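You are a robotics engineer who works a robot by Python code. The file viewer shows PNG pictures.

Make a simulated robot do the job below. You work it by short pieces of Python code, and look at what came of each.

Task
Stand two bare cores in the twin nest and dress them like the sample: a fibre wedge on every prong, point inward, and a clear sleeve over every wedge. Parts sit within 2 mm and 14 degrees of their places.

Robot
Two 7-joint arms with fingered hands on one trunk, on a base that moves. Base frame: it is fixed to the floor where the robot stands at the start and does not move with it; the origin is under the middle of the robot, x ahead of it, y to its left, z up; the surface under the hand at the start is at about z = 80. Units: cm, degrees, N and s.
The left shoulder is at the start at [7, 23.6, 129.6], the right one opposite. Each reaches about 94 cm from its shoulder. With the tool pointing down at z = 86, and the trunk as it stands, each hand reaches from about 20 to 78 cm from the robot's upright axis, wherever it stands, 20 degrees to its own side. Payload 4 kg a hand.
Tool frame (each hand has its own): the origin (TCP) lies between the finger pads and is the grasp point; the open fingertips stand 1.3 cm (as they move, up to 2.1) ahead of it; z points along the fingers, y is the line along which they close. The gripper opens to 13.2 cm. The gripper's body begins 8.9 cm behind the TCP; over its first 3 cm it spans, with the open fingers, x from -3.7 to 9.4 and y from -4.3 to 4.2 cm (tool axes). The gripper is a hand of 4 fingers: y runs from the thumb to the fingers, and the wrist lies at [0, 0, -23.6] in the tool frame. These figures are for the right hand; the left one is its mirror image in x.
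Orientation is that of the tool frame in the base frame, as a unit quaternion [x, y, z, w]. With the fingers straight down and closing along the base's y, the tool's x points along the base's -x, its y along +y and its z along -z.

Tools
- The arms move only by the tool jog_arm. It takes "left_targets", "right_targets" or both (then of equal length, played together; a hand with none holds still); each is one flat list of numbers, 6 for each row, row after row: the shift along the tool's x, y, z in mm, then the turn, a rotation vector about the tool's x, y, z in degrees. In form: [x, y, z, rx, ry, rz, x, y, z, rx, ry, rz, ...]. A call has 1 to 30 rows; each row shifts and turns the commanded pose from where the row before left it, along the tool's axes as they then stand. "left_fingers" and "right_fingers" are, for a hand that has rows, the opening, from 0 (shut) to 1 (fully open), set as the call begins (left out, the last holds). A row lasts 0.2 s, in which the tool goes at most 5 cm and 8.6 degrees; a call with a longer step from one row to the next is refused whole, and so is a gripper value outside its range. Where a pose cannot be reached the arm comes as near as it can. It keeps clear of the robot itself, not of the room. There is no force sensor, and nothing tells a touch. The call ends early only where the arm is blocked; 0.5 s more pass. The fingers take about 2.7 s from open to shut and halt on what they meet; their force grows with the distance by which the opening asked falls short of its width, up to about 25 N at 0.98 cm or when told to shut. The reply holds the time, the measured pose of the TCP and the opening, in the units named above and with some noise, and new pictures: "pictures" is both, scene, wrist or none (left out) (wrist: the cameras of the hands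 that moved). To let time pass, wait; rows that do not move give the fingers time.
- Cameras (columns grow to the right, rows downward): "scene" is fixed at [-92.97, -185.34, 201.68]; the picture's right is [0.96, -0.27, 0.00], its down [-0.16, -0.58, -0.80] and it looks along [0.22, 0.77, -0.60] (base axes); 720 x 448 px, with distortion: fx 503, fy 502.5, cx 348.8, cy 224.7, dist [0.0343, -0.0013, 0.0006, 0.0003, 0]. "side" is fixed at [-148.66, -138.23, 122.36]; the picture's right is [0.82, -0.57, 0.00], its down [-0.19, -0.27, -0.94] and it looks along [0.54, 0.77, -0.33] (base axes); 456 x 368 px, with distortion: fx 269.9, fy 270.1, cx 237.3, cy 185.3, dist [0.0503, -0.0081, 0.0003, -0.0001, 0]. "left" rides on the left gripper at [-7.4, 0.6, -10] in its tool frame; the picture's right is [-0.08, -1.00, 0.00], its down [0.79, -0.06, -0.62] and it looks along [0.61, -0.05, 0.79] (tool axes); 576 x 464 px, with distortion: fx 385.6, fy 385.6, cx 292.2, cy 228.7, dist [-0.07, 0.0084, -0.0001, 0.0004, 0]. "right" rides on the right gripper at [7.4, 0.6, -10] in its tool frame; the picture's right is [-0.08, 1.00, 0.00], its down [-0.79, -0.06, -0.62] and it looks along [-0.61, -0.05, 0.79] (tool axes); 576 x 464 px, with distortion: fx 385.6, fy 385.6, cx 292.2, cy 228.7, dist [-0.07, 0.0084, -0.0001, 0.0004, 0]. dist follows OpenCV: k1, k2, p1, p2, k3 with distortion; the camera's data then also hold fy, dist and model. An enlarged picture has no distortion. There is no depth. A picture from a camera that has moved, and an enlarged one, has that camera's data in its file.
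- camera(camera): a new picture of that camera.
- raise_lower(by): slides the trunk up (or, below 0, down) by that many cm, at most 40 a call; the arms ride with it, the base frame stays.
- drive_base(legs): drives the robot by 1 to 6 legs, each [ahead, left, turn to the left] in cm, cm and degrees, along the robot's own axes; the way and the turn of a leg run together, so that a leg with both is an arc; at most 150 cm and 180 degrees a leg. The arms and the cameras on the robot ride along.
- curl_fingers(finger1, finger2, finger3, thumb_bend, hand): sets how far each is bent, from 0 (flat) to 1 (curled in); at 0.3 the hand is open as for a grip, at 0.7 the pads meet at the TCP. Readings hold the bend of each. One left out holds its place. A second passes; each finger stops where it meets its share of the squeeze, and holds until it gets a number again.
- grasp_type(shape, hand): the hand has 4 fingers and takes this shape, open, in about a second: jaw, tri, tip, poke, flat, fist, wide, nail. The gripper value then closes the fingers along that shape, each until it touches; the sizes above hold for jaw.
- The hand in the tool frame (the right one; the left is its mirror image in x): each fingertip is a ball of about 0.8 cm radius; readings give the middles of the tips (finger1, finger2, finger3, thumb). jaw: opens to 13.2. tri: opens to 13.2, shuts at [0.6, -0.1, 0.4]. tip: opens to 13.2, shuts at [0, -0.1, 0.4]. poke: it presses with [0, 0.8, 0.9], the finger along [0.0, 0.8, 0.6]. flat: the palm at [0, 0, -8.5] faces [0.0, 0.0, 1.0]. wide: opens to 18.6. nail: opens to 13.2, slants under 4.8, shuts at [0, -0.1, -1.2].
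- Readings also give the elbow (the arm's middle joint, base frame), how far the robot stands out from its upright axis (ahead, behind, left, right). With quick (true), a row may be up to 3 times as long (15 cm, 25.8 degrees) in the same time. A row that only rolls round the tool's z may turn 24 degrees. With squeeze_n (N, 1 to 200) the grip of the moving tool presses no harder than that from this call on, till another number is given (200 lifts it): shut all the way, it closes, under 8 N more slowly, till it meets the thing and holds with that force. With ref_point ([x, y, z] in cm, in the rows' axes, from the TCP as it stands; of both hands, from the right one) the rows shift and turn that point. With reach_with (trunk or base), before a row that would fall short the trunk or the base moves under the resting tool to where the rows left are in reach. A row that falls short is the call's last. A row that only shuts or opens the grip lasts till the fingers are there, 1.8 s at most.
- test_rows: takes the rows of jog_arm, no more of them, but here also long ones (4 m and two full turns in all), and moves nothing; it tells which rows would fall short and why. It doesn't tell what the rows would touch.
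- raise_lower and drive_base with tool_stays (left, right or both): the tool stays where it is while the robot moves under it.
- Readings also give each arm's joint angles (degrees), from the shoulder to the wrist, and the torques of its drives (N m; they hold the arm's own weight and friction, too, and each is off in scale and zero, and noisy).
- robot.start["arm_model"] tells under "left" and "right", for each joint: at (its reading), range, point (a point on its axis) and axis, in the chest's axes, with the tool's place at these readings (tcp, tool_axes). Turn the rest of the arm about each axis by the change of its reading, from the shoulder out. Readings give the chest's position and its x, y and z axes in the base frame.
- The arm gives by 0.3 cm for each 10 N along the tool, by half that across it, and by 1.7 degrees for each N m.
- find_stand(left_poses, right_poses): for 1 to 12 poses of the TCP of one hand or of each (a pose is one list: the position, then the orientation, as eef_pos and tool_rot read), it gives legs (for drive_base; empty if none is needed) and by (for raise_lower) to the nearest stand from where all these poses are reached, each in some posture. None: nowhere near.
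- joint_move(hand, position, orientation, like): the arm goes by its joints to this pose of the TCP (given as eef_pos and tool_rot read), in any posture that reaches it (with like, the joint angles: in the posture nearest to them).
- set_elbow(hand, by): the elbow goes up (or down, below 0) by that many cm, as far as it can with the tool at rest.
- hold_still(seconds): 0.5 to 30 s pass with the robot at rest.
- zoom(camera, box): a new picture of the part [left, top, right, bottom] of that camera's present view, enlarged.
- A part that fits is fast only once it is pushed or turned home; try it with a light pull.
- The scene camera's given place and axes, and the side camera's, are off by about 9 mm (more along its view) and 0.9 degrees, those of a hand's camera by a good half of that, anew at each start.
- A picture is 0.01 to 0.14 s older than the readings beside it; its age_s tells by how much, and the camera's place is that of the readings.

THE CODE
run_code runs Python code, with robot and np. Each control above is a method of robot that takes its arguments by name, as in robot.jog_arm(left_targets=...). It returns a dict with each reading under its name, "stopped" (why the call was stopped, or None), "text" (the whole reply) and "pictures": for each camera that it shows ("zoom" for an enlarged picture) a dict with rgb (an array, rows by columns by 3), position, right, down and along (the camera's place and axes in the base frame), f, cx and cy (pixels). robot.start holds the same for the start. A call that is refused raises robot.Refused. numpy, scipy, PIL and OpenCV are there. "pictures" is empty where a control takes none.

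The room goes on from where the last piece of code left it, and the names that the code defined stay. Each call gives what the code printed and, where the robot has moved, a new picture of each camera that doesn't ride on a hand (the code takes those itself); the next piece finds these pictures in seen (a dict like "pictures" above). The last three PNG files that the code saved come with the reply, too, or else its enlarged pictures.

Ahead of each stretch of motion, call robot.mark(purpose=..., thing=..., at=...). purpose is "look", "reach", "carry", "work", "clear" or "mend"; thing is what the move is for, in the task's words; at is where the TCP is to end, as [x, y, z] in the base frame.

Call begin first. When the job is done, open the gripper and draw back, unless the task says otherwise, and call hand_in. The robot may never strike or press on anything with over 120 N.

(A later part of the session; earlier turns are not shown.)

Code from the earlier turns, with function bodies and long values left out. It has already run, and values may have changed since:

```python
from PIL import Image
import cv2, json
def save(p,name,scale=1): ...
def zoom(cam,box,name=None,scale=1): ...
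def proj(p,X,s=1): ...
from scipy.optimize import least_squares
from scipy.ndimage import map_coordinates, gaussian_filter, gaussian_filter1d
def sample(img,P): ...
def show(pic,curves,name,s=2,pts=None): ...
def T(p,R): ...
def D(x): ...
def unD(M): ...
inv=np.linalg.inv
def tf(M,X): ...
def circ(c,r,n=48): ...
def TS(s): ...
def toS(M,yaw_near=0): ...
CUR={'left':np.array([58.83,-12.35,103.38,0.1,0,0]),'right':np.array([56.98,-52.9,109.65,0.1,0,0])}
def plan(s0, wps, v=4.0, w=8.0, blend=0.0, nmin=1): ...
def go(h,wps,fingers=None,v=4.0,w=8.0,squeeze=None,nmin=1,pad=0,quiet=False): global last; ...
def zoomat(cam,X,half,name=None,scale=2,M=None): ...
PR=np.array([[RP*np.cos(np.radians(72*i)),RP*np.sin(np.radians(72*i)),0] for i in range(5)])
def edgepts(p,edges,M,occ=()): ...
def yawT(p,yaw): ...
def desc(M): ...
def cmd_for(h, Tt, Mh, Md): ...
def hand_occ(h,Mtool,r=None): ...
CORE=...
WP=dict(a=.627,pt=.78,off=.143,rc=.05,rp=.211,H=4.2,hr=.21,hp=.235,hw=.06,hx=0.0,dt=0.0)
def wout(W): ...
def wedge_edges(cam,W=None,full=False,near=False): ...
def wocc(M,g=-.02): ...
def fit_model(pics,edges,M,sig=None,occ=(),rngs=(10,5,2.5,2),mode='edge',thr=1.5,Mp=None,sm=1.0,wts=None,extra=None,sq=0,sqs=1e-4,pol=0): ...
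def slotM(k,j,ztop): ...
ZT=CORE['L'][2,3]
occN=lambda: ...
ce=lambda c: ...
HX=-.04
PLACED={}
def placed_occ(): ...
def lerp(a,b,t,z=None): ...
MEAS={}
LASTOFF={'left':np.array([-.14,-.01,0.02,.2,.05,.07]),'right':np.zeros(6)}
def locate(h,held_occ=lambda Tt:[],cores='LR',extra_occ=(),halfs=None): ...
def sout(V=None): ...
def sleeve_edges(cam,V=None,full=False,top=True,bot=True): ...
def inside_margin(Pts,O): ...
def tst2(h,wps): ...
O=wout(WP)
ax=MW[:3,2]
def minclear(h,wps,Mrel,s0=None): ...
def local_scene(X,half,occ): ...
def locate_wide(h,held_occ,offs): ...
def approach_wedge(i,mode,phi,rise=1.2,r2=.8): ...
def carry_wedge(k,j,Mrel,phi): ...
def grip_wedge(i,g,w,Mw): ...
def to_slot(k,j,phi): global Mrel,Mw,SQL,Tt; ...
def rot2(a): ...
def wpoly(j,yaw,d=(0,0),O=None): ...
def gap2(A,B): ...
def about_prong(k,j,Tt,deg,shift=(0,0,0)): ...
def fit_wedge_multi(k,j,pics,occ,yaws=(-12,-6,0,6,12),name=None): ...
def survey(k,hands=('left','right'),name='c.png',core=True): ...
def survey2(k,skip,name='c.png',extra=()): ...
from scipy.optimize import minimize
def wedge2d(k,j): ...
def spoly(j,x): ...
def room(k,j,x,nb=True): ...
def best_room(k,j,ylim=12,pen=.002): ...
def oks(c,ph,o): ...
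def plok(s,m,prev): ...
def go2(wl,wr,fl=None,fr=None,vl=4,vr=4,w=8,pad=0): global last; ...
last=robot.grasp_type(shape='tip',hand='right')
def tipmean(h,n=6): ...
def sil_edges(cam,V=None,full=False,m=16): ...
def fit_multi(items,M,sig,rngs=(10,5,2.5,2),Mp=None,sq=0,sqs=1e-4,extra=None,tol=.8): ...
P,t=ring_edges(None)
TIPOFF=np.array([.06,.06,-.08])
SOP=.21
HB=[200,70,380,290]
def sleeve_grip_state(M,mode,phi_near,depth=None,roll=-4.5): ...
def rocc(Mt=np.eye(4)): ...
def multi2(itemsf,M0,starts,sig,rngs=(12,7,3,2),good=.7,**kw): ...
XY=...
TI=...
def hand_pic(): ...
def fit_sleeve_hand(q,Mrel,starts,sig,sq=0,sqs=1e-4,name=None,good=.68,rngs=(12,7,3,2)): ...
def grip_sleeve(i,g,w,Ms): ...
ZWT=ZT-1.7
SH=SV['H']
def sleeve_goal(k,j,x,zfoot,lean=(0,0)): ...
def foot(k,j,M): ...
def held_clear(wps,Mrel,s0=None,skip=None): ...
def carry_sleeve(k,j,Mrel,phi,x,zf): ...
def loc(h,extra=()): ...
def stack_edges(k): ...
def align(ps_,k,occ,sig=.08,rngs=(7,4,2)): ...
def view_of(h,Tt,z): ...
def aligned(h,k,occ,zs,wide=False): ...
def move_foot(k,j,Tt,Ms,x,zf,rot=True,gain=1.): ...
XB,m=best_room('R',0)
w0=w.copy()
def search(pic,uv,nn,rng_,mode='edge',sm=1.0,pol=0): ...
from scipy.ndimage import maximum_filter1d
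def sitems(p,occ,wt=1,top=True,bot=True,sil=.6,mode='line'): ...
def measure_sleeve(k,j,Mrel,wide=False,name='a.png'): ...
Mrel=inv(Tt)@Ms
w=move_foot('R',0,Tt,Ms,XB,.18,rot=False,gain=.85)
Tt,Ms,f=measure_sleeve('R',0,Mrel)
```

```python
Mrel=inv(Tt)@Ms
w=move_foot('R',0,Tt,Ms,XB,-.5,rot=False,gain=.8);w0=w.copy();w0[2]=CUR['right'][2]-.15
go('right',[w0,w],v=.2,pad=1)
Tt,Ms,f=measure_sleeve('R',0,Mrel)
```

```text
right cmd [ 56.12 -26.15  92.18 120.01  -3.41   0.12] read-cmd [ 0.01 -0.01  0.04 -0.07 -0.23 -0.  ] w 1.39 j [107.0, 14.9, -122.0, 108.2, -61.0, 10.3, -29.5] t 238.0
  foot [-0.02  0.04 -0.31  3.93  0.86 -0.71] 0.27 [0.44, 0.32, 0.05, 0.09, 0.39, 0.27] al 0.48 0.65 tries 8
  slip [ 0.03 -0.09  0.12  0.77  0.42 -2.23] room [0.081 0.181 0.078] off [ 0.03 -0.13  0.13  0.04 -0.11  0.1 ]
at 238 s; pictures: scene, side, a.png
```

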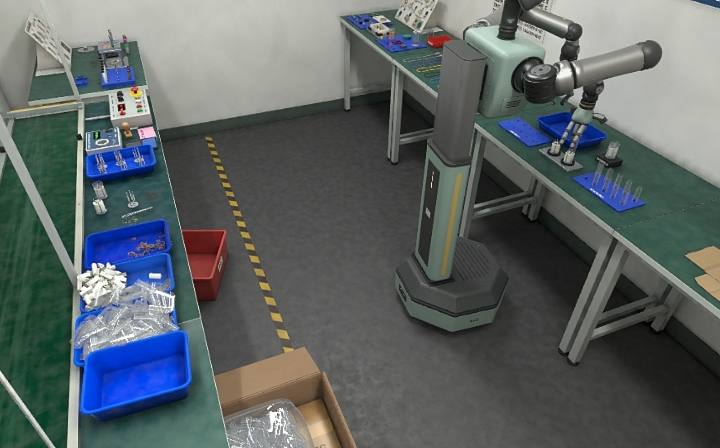

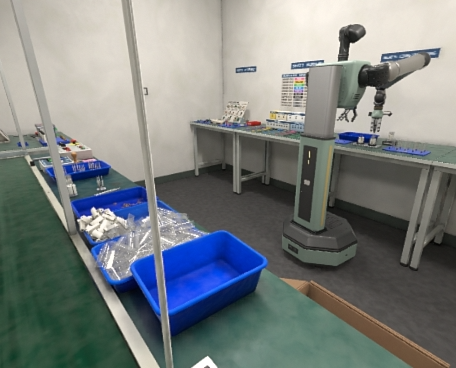

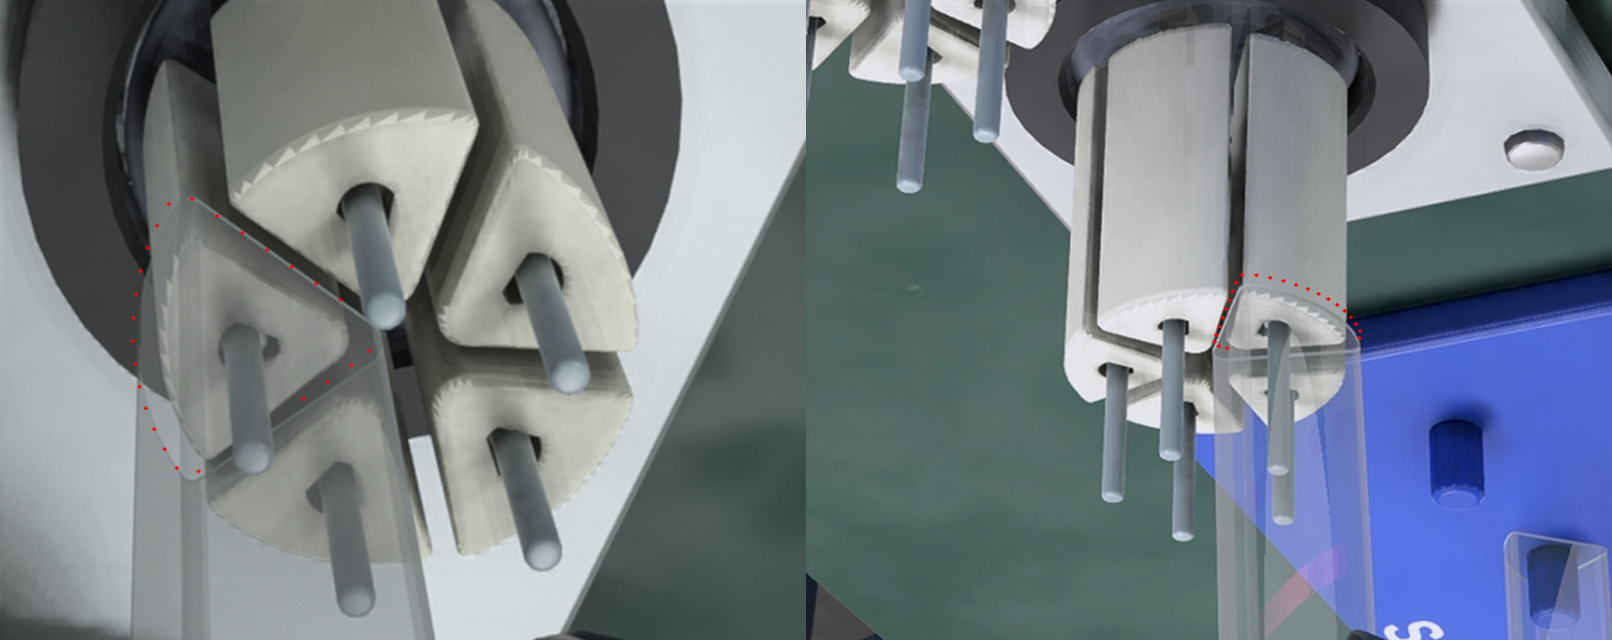

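```python
print(last['right_fingertips'])
pr,pl=MEAS['pics'];p1,p2=MEAS['pics2'];oc=MEAS['ro']+placed_occ()+occN()
items=sitems(p1,oc,bot=False,sil=0)+sitems(pr,oc,top=False)+sitems(p2,oc,bot=False)+sitems(pl,oc,top=False,sil=0);M0=Tt@Mrel;res=[];piv=T([0,0,-.68],np.eye(3))
for dz in(.1,.2,.3,.45):
    for a_,b_ in((0,0),(1,0),(-1,0),(0,1),(0,-1)):
        M,info=fit_multi(items,M0@piv@D(np.array([0,0,dz,a_,b_,0.]))@inv(piv),[.08,.08,.1,1.5,1.5,2],rngs=(8,5,3,2));res.append((info['inl'],M,info))
_,M,info=max(res,key=lambda r:r[0]);print(foot('R',0,M).round(2),info,unD(inv(M0)@M).round(2))
z1=zoomat('right',tf(CORE['R'],PR[0])+[0,0,-1.7],48,'b.png',1.6)
z2=zoomat('left',tf(CORE['R'],PR[0])+[0,0,-1.7],48);Image.fromarray(cv2.resize(z2['rgb'][130:330,190:440],None,fx=4,fy=4,interpolation=cv2.INTER_CUBIC)).save('c.png')
Image.fromarray(np.hstack([show(p,[edgepts(p,sleeve_edges,M,oc)[::2]],None,1.4)[:640] for p in(pr,p1)])).save('a.png')
```

```text
[[2.39, 9.4, -0.51], [-0.09, 1.4, 0.58], [-2.35, 9.38, -0.47], [-0.04, -1.68, 0.4]]
[-0.06  0.01 -0.15  3.02  1.22 -1.4 ] {'inl': 0.67, 'per': [(0.82, 62), (0.65, 52), (0.73, 22), (0.44, 55), (0.83, 23), (0.65, 49)], 'sq': -0.0} [ 0.02 -0.19  0.28  1.48  0.73 -3.15]
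at 238 s; pictures: b.png, c.png, a.png
```

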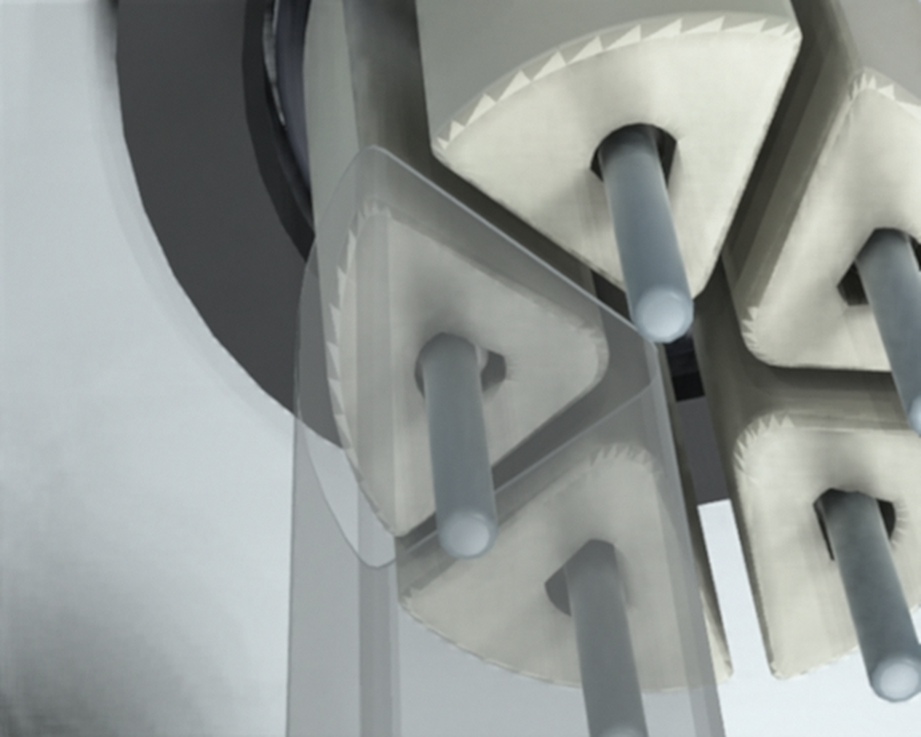

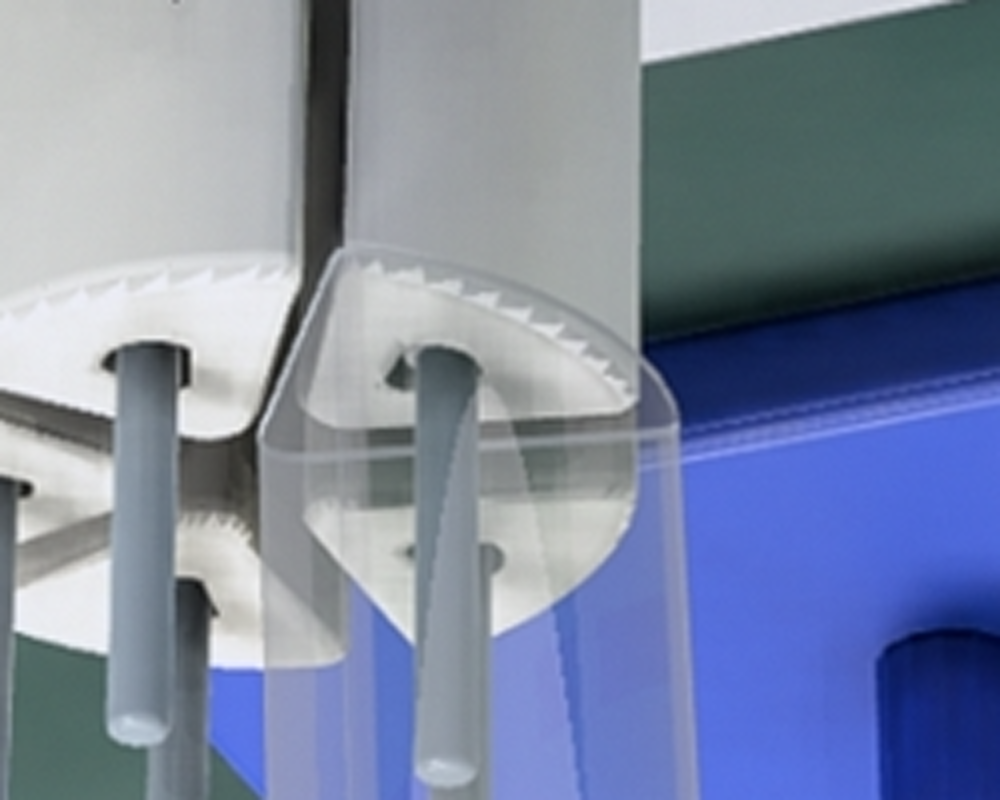

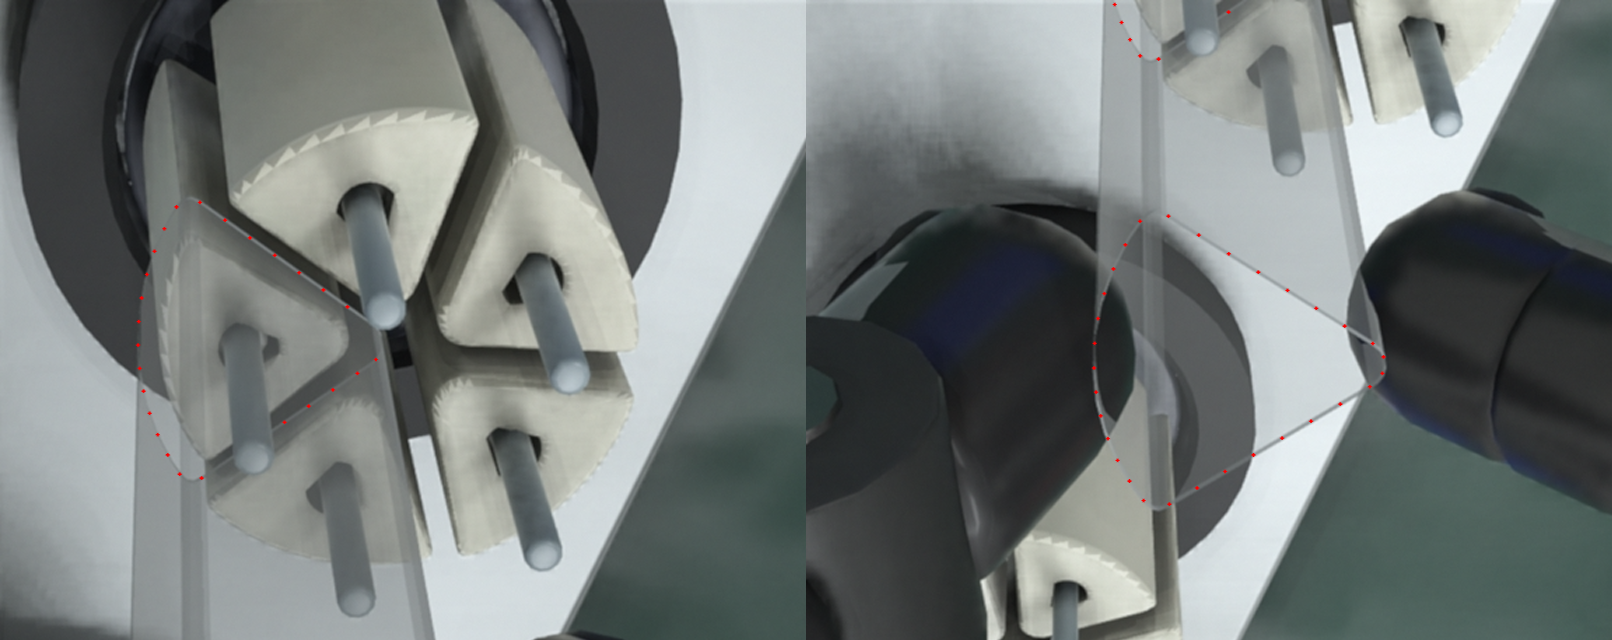

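```python
Ms=M;Mrel_old=Mrel.copy();Mrel=inv(Tt)@Ms;ro=MEAS['ro']
pR=view_of('right',Tt,z1);Tl=TS(CUR['left']+LASTOFF['left']);pL=view_of('left',Tl,zoomat('left',CORE['R'][:3,3]+[0,0,-2.6],48));pR2=view_of('right',Tt,zoomat('right',CORE['R'][:3,3]+[0,0,-2],62))
Mc,ic=fit_model([pR2,pL],ce,CORE['R'],sig=[.05,.05,.02,.5,.5,1],occ=ro+placed_occ(),rngs=(5,3,2));print('core',(desc(Mc)-desc(CORE['R'])).round(3),ic['per'])
nl,Tl2=locate('left',cores='L',extra_occ=ro);print('left by nest vs by core',(Tl2[:3,3]-Tl[:3,3]).round(3), (toS(Tl2,68)-toS(Tl,68)).round(2))
NEW={}
for j in range(5):
    M0=PLACED[('R',j)];oc=ro+[wocc(W_) for q,W_ in PLACED.items() if q!=('R',j)]+[('cap',tf(CORE['R'],c),tf(CORE['R'],c+[0,0,-1.6]),.16) for c in PR]
    M_,info=fit_model([pR2,pL],wedge_edges,M0,sig=[.08,.08,.08,1.5,1.5,5],occ=oc,rngs=(8,5,3,2),thr=1);NEW[j]=M_
    print(j,unD(inv(M0)@M_).round(2),info['per'])
import matplotlib;matplotlib.use('Agg');import matplotlib.pyplot as plt
fig,ax=plt.subplots(figsize=(8,8));Si=inv(slotM('R',0,ZWT));cl=lambda A:np.vstack([A,A[:1]])
for j in range(5):
    for W_,c in((PLACED[('R',j)],'0.7'),(NEW[j],'k')):
        O=wout(WP);P=cl(tf(Si@W_,np.c_[O,np.zeros(len(O))]));ax.plot(P[:,0],P[:,1],c=c,lw=1)
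O=sout();P=cl(tf(Si@Ms,np.c_[O,np.full(len(O),-SH)]));ax.plot(P[:,0],P[:,1],'r',lw=1);print(P[:,2].min(),P[:,2].max())
P=cl(tf(Si@Tt@Mrel_old,np.c_[O,np.full(len(O),-SH)]));ax.plot(P[:,0],P[:,1],'b:',lw=1)
ax.set_xlim(-1.6,1.2);ax.set_ylim(-1.5,1.5);ax.set_aspect('equal');ax.grid(alpha=.3);fig.savefig('a.png',dpi=100,bbox_inches='tight');plt.close(fig)
```

```text
core [ 0.004  0.002 -0.007 -0.119 -0.059 -0.107] [0.38, 0.69]
L157 fit 0.64 393 tool-cmd [-0.14  0.19 -0.04  0.15 -0.18 -0.01]
left by nest vs by core [-0.018 -0.017 -0.145] [-0.02 -0.02 -0.14  0.18 -0.21  0.3 ]
0 [-0.05 -0.04 -0.03  0.32 -0.79 -1.22] [0.43, 0.43]
1 [ 0.   -0.   -0.    0.05  0.07  0.17] [0.57, 0.58]
2 [ 0.    0.   -0.01  0.03  0.07  0.09] [0.62, 0.75]
3 [-0.   -0.   -0.01 -0.21 -0.02  0.12] [0.8, 0.72]
4 [-0.   -0.    0.   -0.03 -0.19  0.12] [0.77, 0.71]
Traceback (most recent call last):
  File "code142", line 10, in <module>
    import matplotlib;matplotlib.use('Agg');import matplotlib.pyplot as plt
    ^^^^^^^^^^^^^^^^^
ModuleNotFoundError: No module named 'matplotlib'
at 238 s; pictures: 1536_zoom.png, 1537_zoom.png, 1538_zoom.png
```

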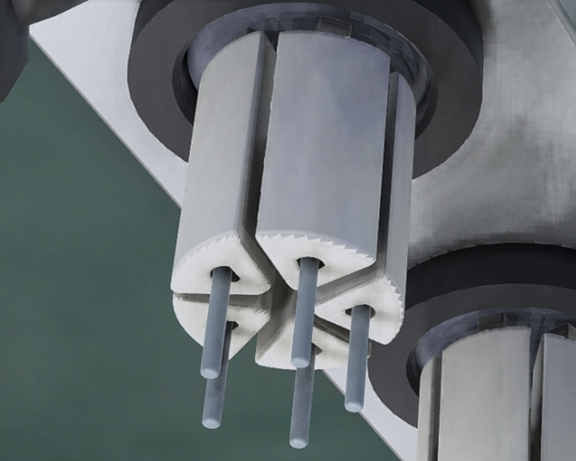

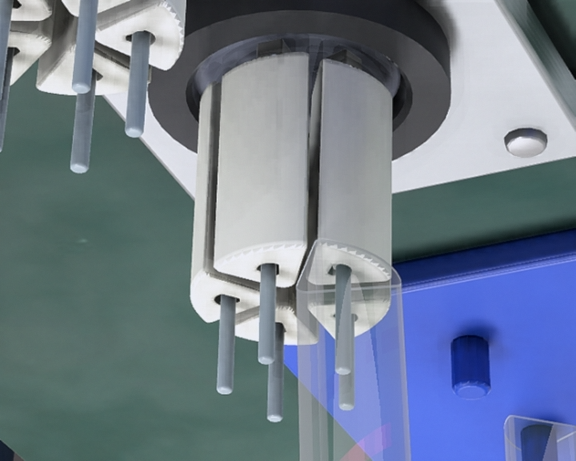

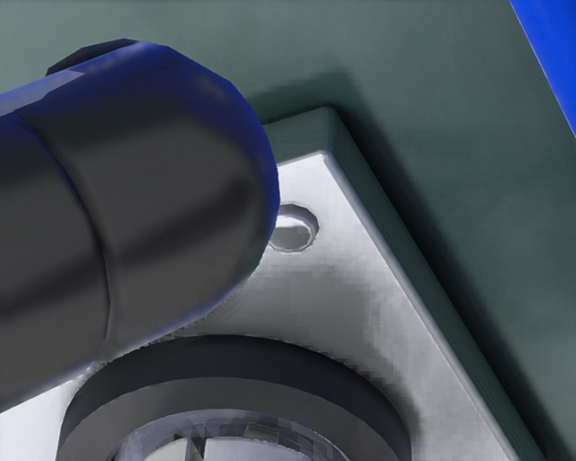

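```python
def plot2d(curves,name='a.png',lim=(-1.7,1.3,-1.5,1.5),sc=280):
    im=np.full((int((lim[3]-lim[2])*sc),int((lim[1]-lim[0])*sc),3),255,'uint8');px=lambda P:np.c_[(P[:,0]-lim[0])*sc,(lim[3]-P[:,1])*sc]
    for g_ in np.arange(-3,3,.5):
        for P in(np.array([[g_,-9],[g_,9]]),np.array([[-9,g_],[9,g_]])): cv2.polylines(im,[px(P).astype('int32')],False,(230,230,230),1)
    for P,c in curves: cv2.polylines(im,[(px(P)*16).astype('int32')],True,c,1,cv2.LINE_AA,4)
    if name: Image.fromarray(im).save(name)
    return im
Si=inv(slotM('R',0,ZWT));Ow=wout(WP);Ow=np.c_[Ow,np.zeros(len(Ow))];Os=sout();Of=np.c_[Os,np.full(len(Os),-SH)]
cv=[(tf(Si@PLACED[('R',j)],Ow),(170,170,170)) for j in range(5)]+[(tf(Si@NEW[j],Ow),(0,0,0)) for j in range(5)]+[(tf(Si@Ms,Of),(255,0,0)),(tf(Si@Tt@Mrel_old,Of),(0,0,255))]
plot2d(cv);print(tf(Si@Ms,Of)[:,2].min(),tf(Si@Ms,Of)[:,2].max())
```

```text
-0.18931398336855665 -0.13033551869201254
at 238 s; pictures: a.png
```

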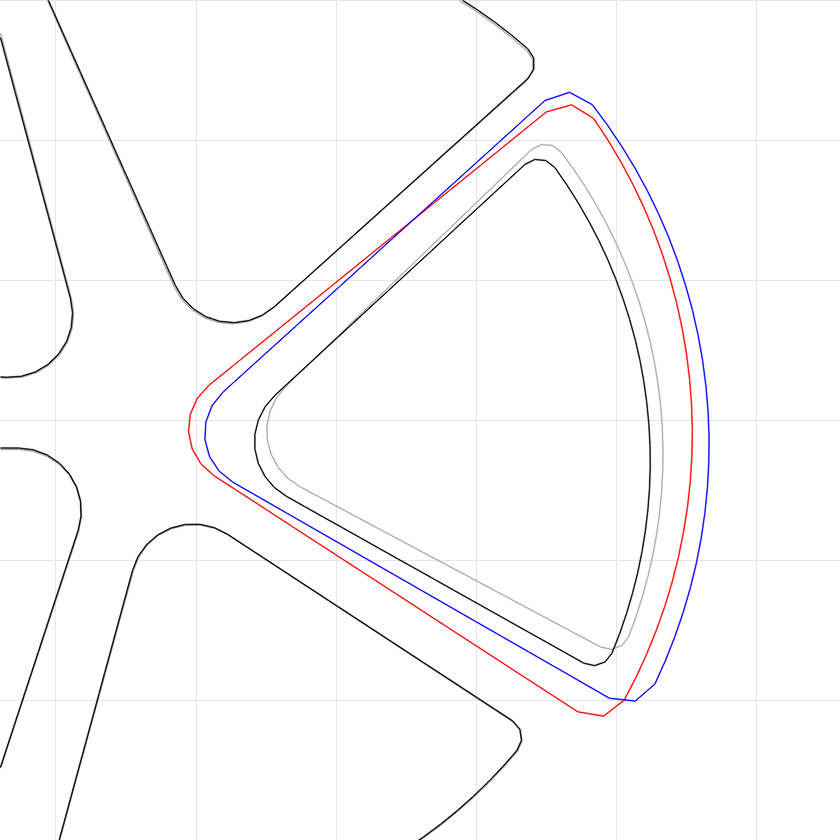

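```python
PLACED[('R',0)]=NEW[0]
def best_room(k,j,ylim=12,pen=.0005,wall=.08):
    y0=desc(inv(slotM(k,j,ZT))@PLACED[(k,j)])[3];best=None
    for s in(y0/2,y0):
        def f(x):
            m=room(k,j,[x[0],x[1],np.clip(x[2]*50,-ylim,ylim)]);m[0]-=wall-.015;return -min(m)+pen*abs(x[2]*50)
        r=minimize(f,[0,0,s/50],method='Nelder-Mead',options=dict(xatol=1e-3,fatol=1e-4,initial_simplex=np.array([0,0,s/50])+np.vstack([np.zeros(3),np.eye(3)*.05])))
        if best is None or r.fun<best.fun: best=r
    x=best.x*[1,1,50];x[2]=np.clip(x[2],-ylim,ylim);return x,np.round(room(k,j,x),3)
XB,m=best_room('R',0);print(XB,m)
w0=move_foot('R',0,Tt,Ms,XB,-.13);w=w0.copy();w[2]-=.27;print(w0-CUR['right'])
go('right',[w0,w],v=.12,w=1.5,pad=1)
Tt,Ms,f=measure_sleeve('R',0,Mrel)
```

```text
[-0.078 -0.018  6.717] [0.138 0.083 0.078]
[-0.189  0.039  0.017  3.659  1.021  1.559]
right cmd [ 55.93 -26.11  91.93 123.67  -2.39   1.68] read-cmd [-0.1   0.01 -0.05 -0.03 -0.08  0.03] w 0.7 j [107.5, 13.6, -123.2, 109.7, -60.1, 7.8, -31.0] t 240.1
  foot [-0.09  0.04 -0.56  2.68  0.51 -0.69] 0.14 [0.02, 0.42, 0.29, 0.07, 0.05, 0.03] al 0.41 0.59 tries 8
  slip [ 0.03 -0.06 -0.03  0.84  0.73 -3.95] room [0.071 0.155 0.028] off [ 0.02 -0.09 -0.   -0.05  0.14  0.23]
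at 240 s; pictures: scene, side, a.png
```

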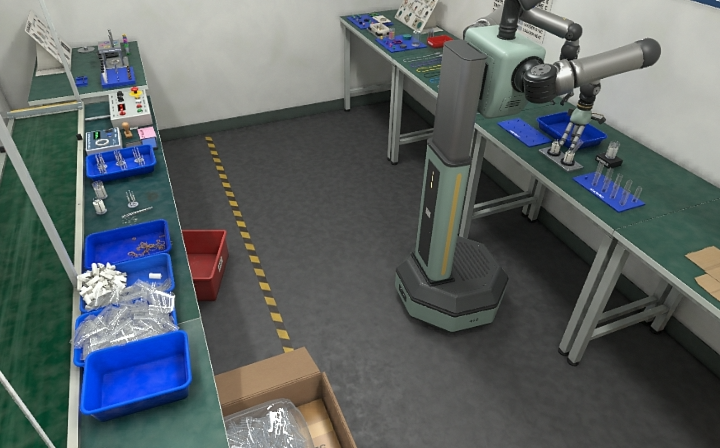

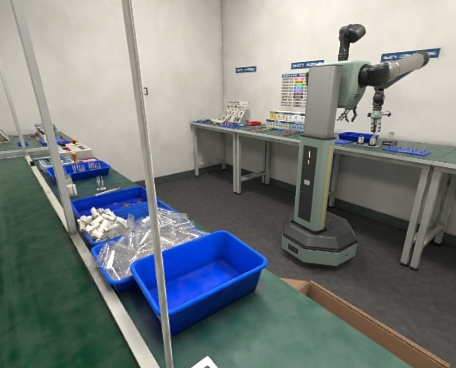

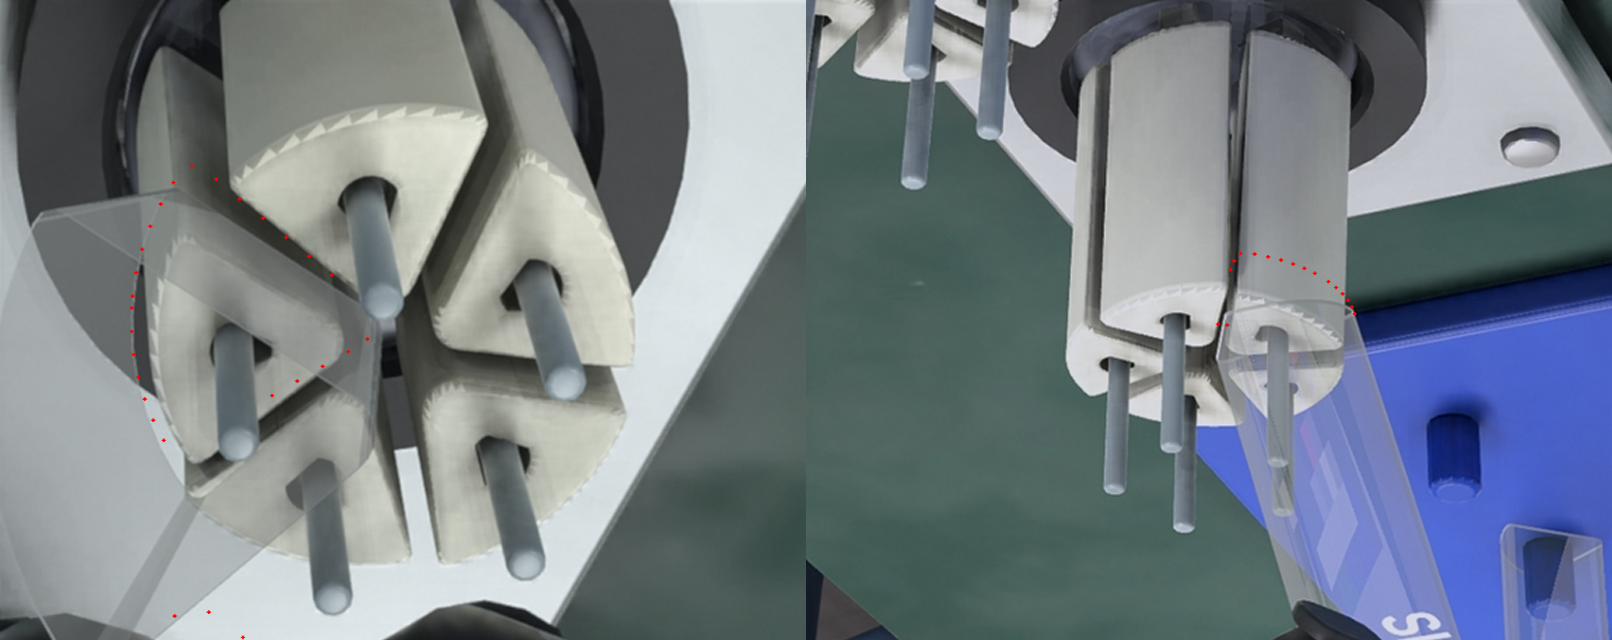

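```python
X=tf(CORE['R'],PR[0])+[0.5,0,1]
zoom('right',[150,70,400,330],'a.png',1.6);zoomat('left',X,60,'b.png',1.5);zoomat('scene',X,30,'c.png',1.3)
print(last['right_fingertips'])
```

```text
[[2.27, 10.15, -1.18], [-0.01, 1.13, 0.52], [-2.25, 10.04, -1.12], [-0.03, -1.45, 0.42]]
at 240 s; pictures: a.png, b.png, c.png
```

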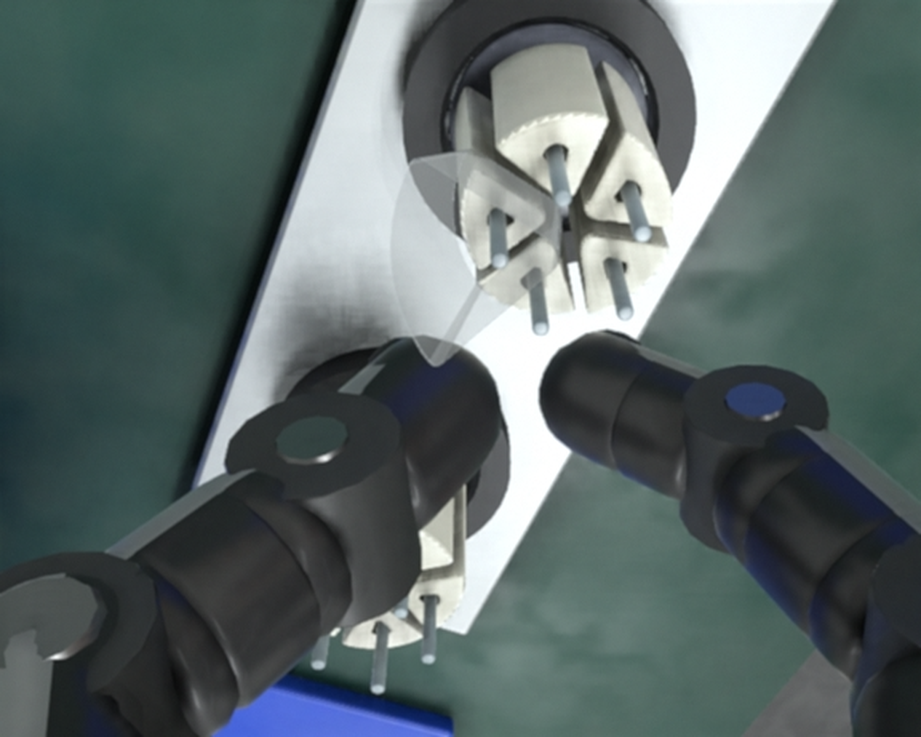

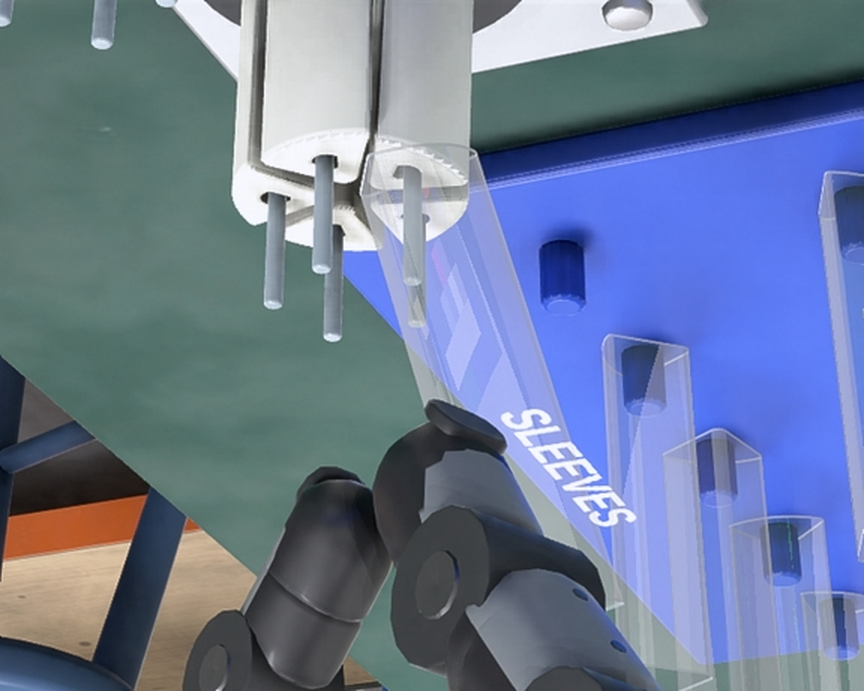

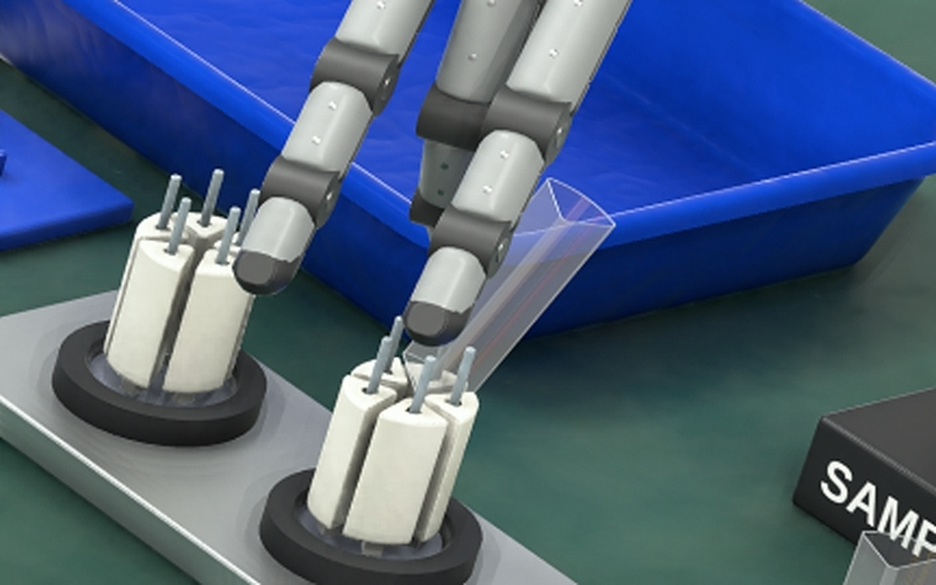

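```python
ro=hand_occ('right',TS(CUR['right']+LASTOFF['right'])@T(TIPOFF,np.eye(3)));c=CORE['R'][:3,3]+[0,0,-2.2]
zr=zoomat('right',c+[1,0,.8],62);zr2=zoom('right',[170,110,310,222]);zl=zoomat('left',c+[.6,0,.3],48);zl2=zoomat('left',X+[0,0,1.5],54)
Tt,(pr,p1)=aligned('right','R',ro,[zr,zr2]);Tl,(pl,p2)=aligned('left','R',ro,[zl,zl2]);print(MEAS['alright'],MEAS['alleft'])
ps,off,i_=local_scene(X,26,ro+placed_occ());print(off,i_['inl'])
save(p1,'a.png',1.5);save(ps,'b.png',1.4);save(pl,'c.png',1.6)
```

```text
0.44 0.58
[-0.193 -0.249  0.192] 0.57
at 240 s; pictures: a.png, b.png, c.png
```

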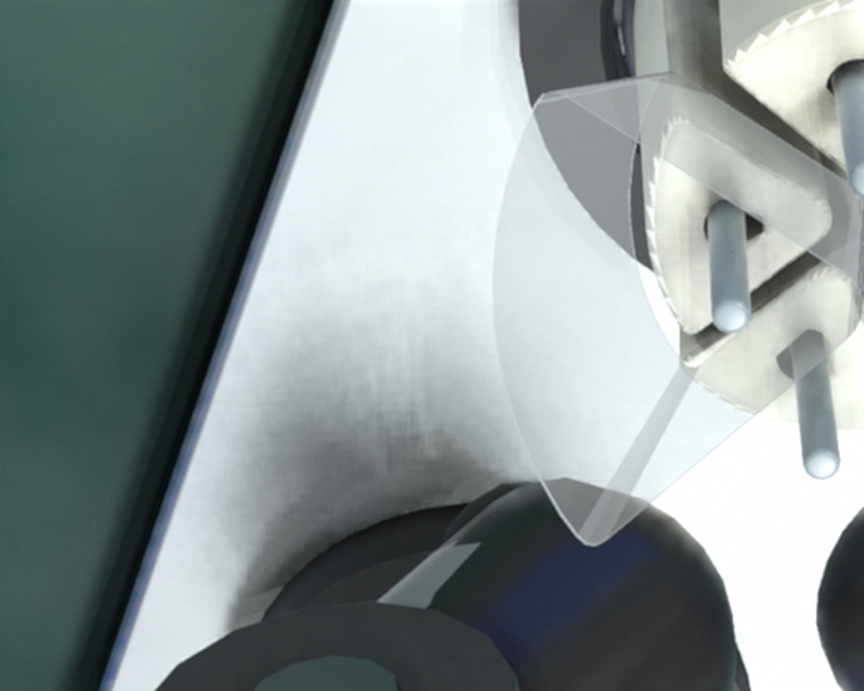

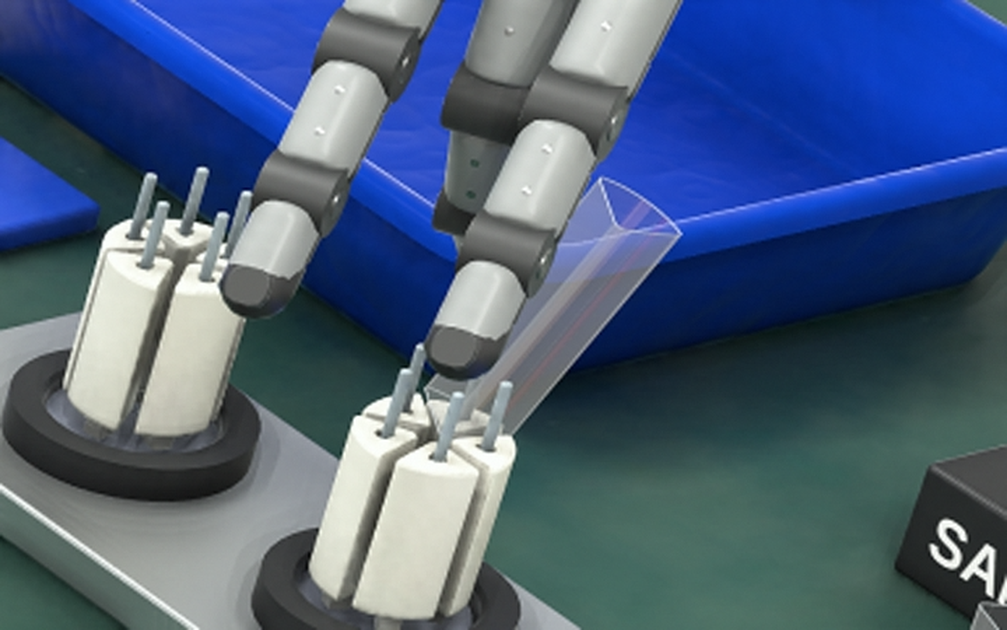

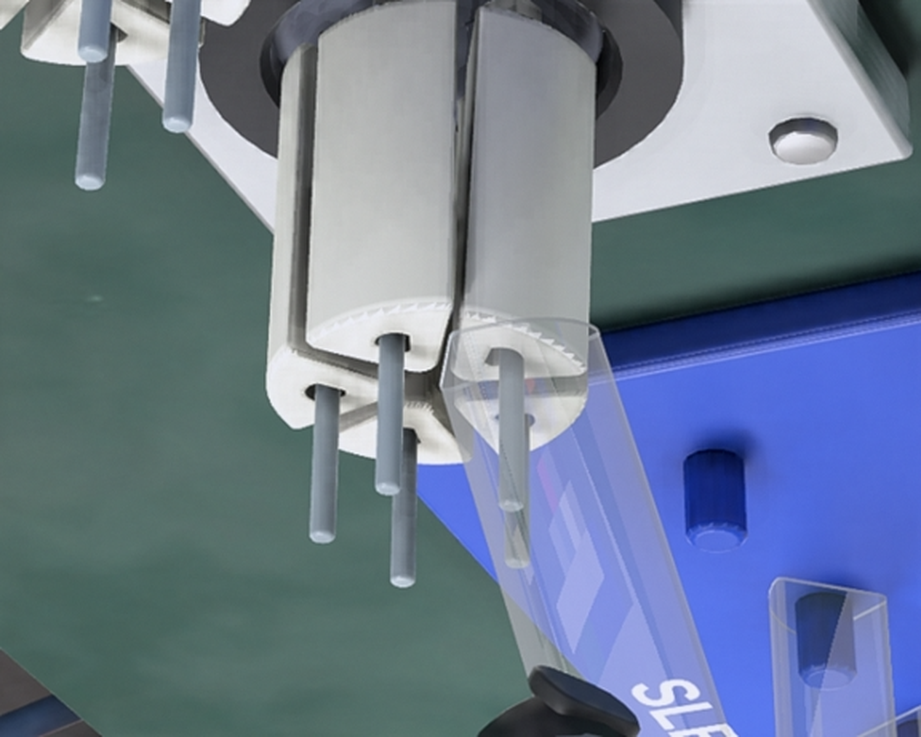

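```python
Os=sout();cP=Os[Os[:,1].argmax()];cM=cP*[1,-1];ap=np.array([Os[:,0].min(),0])
obs=[(p1,1.5,[*cM,0],(543,95)),(p1,1.5,[*cP,0],(592,545)),(p1,1.5,[*cM,-SH],(668,75)),(p1,1.5,[*ap,0],(856,300)),
(ps,1.4,[*cP,0],(602,179)),(ps,1.4,[*cM,0],(681,232)),(ps,1.4,[*ap,0],(617,232)),(pl,1.6,[*cM,-SH],(598,328)),(pl,1.6,[*cP,-SH],(455,333)),(pl,1.6,[*ap,-SH],(443,384))]
M0=sleeve_goal('R',0,[0,0,0],ZWT,(15,-12))
f_=lambda x:np.concatenate([(proj(p,tf(M0@D(x),P),s)[0]-uv)/s for p,s,P,uv in obs])
so=least_squares(f_,np.zeros(6),loss='soft_l1',f_scale=2);print(so.fun.round(1));M=M0@D(so.x);print(foot('R',0,M).round(2))
oc=ro+placed_occ()+occN();ps['sm']=1.5
items=sitems(p1,oc,sil=0)+sitems(pl,oc,top=False)+sitems(ps,oc,.7,bot=False)+sitems(pr,oc,top=False,sil=0)
ML,info=fit_multi(items,M,[.1,.1,.1,2,2,3],rngs=(7,4,3,2));print(foot('R',0,ML).round(2),info,desc(ML))
ims=[show(p,[edgepts(p,sleeve_edges,ML,oc)[::2]],None,1.1)[:490] for p in(p1,pl,ps)];Image.fromarray(np.hstack(ims)).save('a.png')
NEW={}
for j in range(5):
    M0_=PLACED[('R',j)];o2=ro+[wocc(W_) for q,W_ in PLACED.items() if q!=('R',j)]+[('cap',tf(CORE['R'],c),tf(CORE['R'],c+[0,0,-1.6]),.16) for c in PR]
    M_,info=fit_model([pr,pl],wedge_edges,M0_,sig=[.08,.08,.05,1.,1.,5],occ=o2,rngs=(10,5,3,2),thr=1);NEW[j]=M_;print(j,desc(inv(slotM('R',j,ZT))@M_@T([HX,0,0],np.eye(3))).round(2),info['per'])
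Si=inv(slotM('R',0,ZWT));Pf=tf(Si@ML,Of);print('foot z',Pf[::4,2].round(2))
tip=tf(inv(ML),tf(CORE['R'],PR[0]+[0,0,-.05]));print('tip in sleeve',tip.round(3),'gap to visual wall',inside_margin(tip[None,:2],Os)-.143)
tip=tf(inv(ML),tf(CORE['R'],PR[4]+[0,0,-.05]));print('R4 tip outside',-inside_margin(tip[None,:2],Os)-.143)
plot2d([(tf(Si@NEW[j],Ow),(0,0,0)) for j in range(5)]+[(Pf,(255,0,0))]+[(tf(Si@ML,np.c_[Os,np.full(len(Os),-SH+1.7)]),(0,0,255))]+[(circ(np.zeros(3),.143),(0,150,0))],'b.png',lim=(-1.7,1.7,-1.8,1.5),sc=220);
```

```text
[-0.2  0.2 -0.4 -2.3 -1.5 -0.3  0.6  0.2 -3.5 -1.4 -1.8  1.5  0.1 -3.5 -1.1  1.5 -2.4 -1.5  1.5  1.5]
[ -0.12   0.07  -0.15  13.09   7.12 -18.02]
[ -0.1    0.05  -0.11  12.34   6.95 -18.04] {'inl': 0.55, 'per': [(0.48, 60), (0.38, 50), (0.82, 50), (0.89, 19), (0.72, 53), (0.0, 16), (0.4, 53)], 'sq': -0.0} [ 57.645 -27.941  92.526  34.404  13.216 -14.112]
0 [-0.06  0.08 -1.71  9.31 -2.03  1.1 ] [0.6, 0.59]
1 [ 0.   -0.04 -1.7   6.72 -0.08 -0.  ] [0.6, 0.39]
2 [ 0.02 -0.02 -1.69 -3.15  0.07  0.04] [0.45, 0.81]
3 [-0.04 -0.02 -1.68 -0.19 -0.08 -0.2 ] [0.69, 0.67]
4 [-0.02 -0.03 -1.71  2.78 -0.37 -0.08] [0.68, 0.69]
foot z [-0.16 -0.04  0.09  0.2   0.19  0.12  0.05 -0.01 -0.08 -0.17 -0.28 -0.39 -0.49 -0.44 -0.34 -0.22]
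tip in sleeve [-0.007  0.518 -4.845] gap to visual wall 0.08668946677827347
R4 tip outside 0.0821358149997106
at 240 s; pictures: b.png
```

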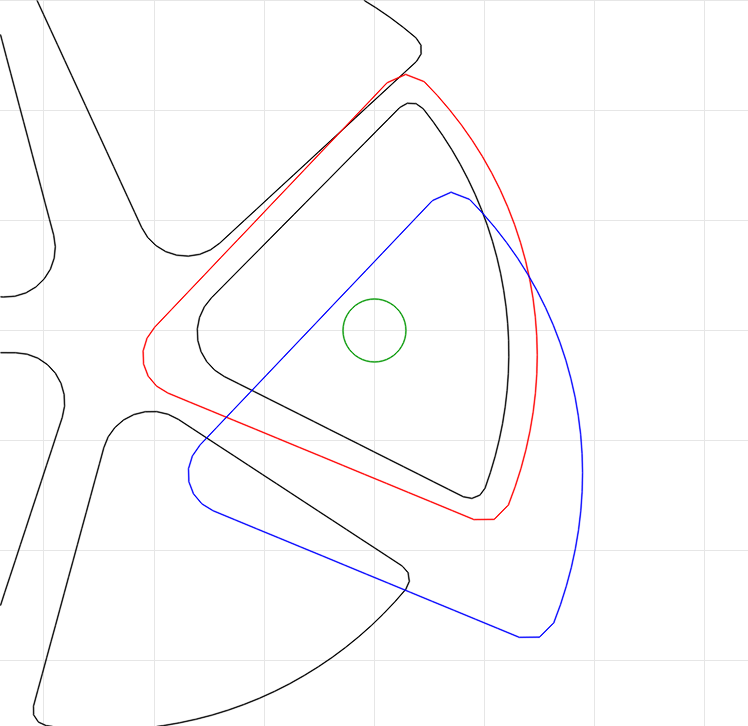

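```python
for j in range(5): PLACED[('R',j)]=NEW[j]
Mstd=yawT([0,0,0],0);GREL={m:TS(sleeve_grip_state(Mstd,m,180*m)) for m in(0,1)}
Tg=ML@GREL[1];wg=toS(TS(CUR['right'])@inv(Tt)@Tg,CUR['right'][3]);ax=ML[:3,2]
a=CUR['right'].copy();a[2]+=2.3;h=wg.copy();h[:3]+=ax*2.0;b=lerp(a,h,.5);b[2]=max(a[2],h[2])+.1
print(wg,tst2('right',[a,b,h,wg]))
Pw=np.vstack([np.c_[Os,np.full(len(Os),z)] for z in np.arange(0,-3,-.25)]);Pw=tf(ML,Pw)
for s in plan(CUR['right'],[a,b,h,wg],.5,4):
    B=tf(TS(s)@inv(TS(CUR['right']))@Tt,np.array([[0,2.25,.5],[0,-2.4,.3]])+TIPOFF);print(np.round([np.linalg.norm(Pw-b_,axis=1).min()-.87 for b_ in B],2),end=' ')
robot.mark(purpose='mend',thing='clear sleeve',at=[float(x) for x in wg[:3]])
go('right',[a,b,h],fingers=SOP,v=[.5,.8,.8],w=5,pad=2)
ro=hand_occ('right',TS(CUR['right']+LASTOFF['right'])@T(TIPOFF,np.eye(3)))
zr=zoomat('right',c+[.5,0,.5],62);z=zoom('right',HB);Tt,(pr,p1)=aligned('right','R',ro,[zr,z])
Tl,(pl,p2)=aligned('left','R',ro,[zoomat('left',c+[.6,0,.3],48),zoomat('left',X+[0,0,1.5],54)])
oc=ro+placed_occ()+occN();M,info=fit_multi(sitems(p1,oc)+sitems(pl,oc,top=False)+sitems(p2,oc,bot=False,sil=0),ML,[.1,.1,.1,2,2,3],rngs=(9,5,3,2));print('\n',unD(inv(ML)@M).round(2),info,MEAS['alright'],LASTOFF['right'])
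show(p1,[edgepts(p1,sleeve_edges,M,oc)[::2]],'a.png',1.4);
```

```text
[ 57.491 -27.785  92.329 124.677  -7.612 -19.781] every row is in reach
[1.67 0.83] [1.8 0.9] [1.94 0.99] [2.08 1.08] [2.24 1.26] [2.01 1.13] [1.72 1.01] [1.49 0.97] [1.3  0.95] [1.19 0.97] [1.18 1.05] [0.95 0.85] [0.69 0.63] [0.56 0.55] [0.56 0.55] [0.56 0.56] right cmd [ 57.95 -28.28  94.21 124.68  -7.61 -19.78] read-cmd [-0.02 -0.13  0.09  0.16 -0.01  0.22] w 2.54 j [105.5, 25.2, -122.9, 98.1, -55.7, 30.3, -51.0] t 243.1

 [-0.11 -0.16  0.05  1.14 -0.58 -0.  ] {'inl': 0.51, 'per': [(0.73, 62), (0.27, 49), (0.44, 27), (0.41, 51), (0.7, 20), (0.52, 62)], 'sq': -0.0} 0.57 [-0.115 -0.164  0.035 -0.076  0.085  0.26 ]
at 243 s; pictures: scene, side, a.png
```

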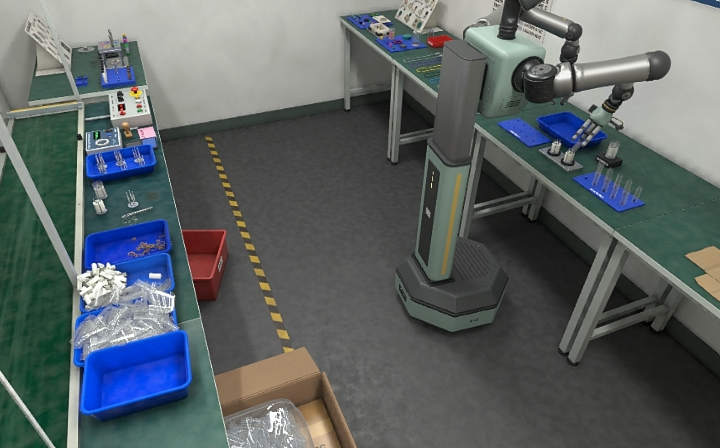

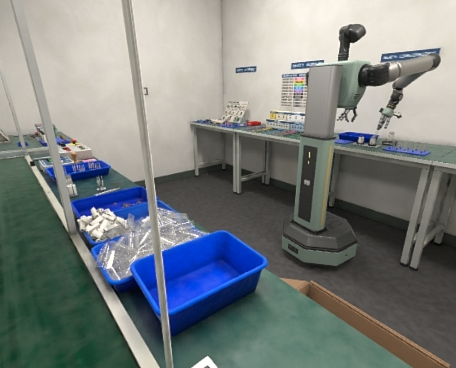

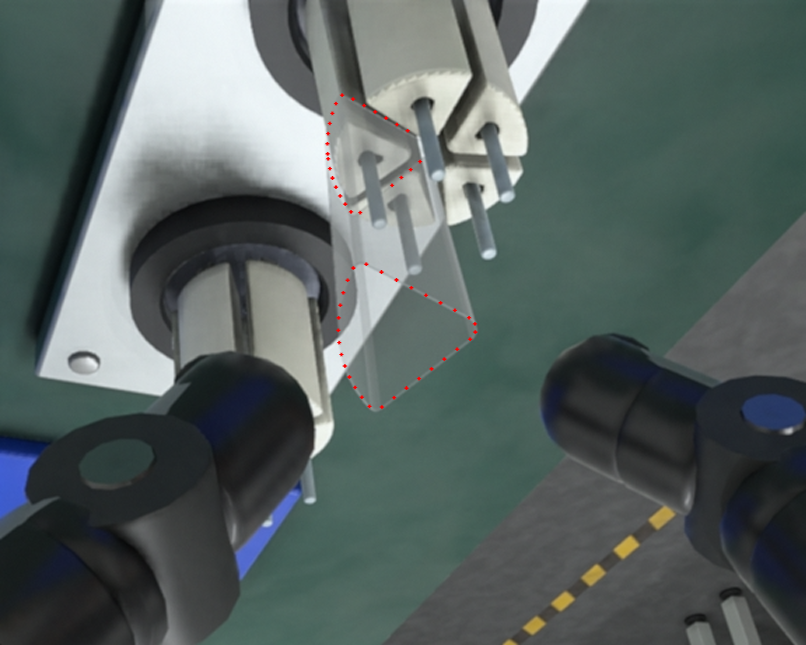

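```python
ML=M;tip=tf(inv(ML),tf(CORE['R'],PR[0]+[0,0,-.05]));print('own tip gap',inside_margin(tip[None,:2],Os)-.143,foot('R',0,ML).round(2))
tip=tf(inv(ML),tf(CORE['R'],PR[4]+[0,0,-.05]));print('R4 tip outside',-inside_margin(tip[None,:2],Os)-.143)
wg=toS(TS(CUR['right'])@inv(Tt)@ML@GREL[1],CUR['right'][3]);w0=wg.copy();w0[:3]+=ML[:3,2]*1.1
go('right',[w0,wg],v=.7,pad=1)
z,q=hand_pic();Mrel=inv(GREL[1])
M1,info=fit_sleeve_hand(q,Mrel,XY,(.2,.2,.08,.5,.5,2),good=.55,name='a.png');d=M1[:3,3]-Mrel[:3,3];print(d.round(2),info)
```

```text
own tip gap 0.07700444541904503 [ -0.14   0.01  -0.08  12.14   6.59 -19.21]
R4 tip outside -0.007990890578787851
right cmd [ 57.61 -27.89  92.29 124.63  -7.01 -20.9 ] read-cmd [ 0.06 -0.06  0.15 -0.11 -0.02  0.11] w 2.54 j [102.9, 25.5, -123.1, 97.6, -53.8, 28.6, -51.2] t 244.4
[-0.05  0.15  0.02] {'inl': 0.51, 'per': [(0.81, 62), (0.37, 62), (0.19, 32)], 'sq': 0.0}
at 244 s; pictures: scene, side, a.png
```

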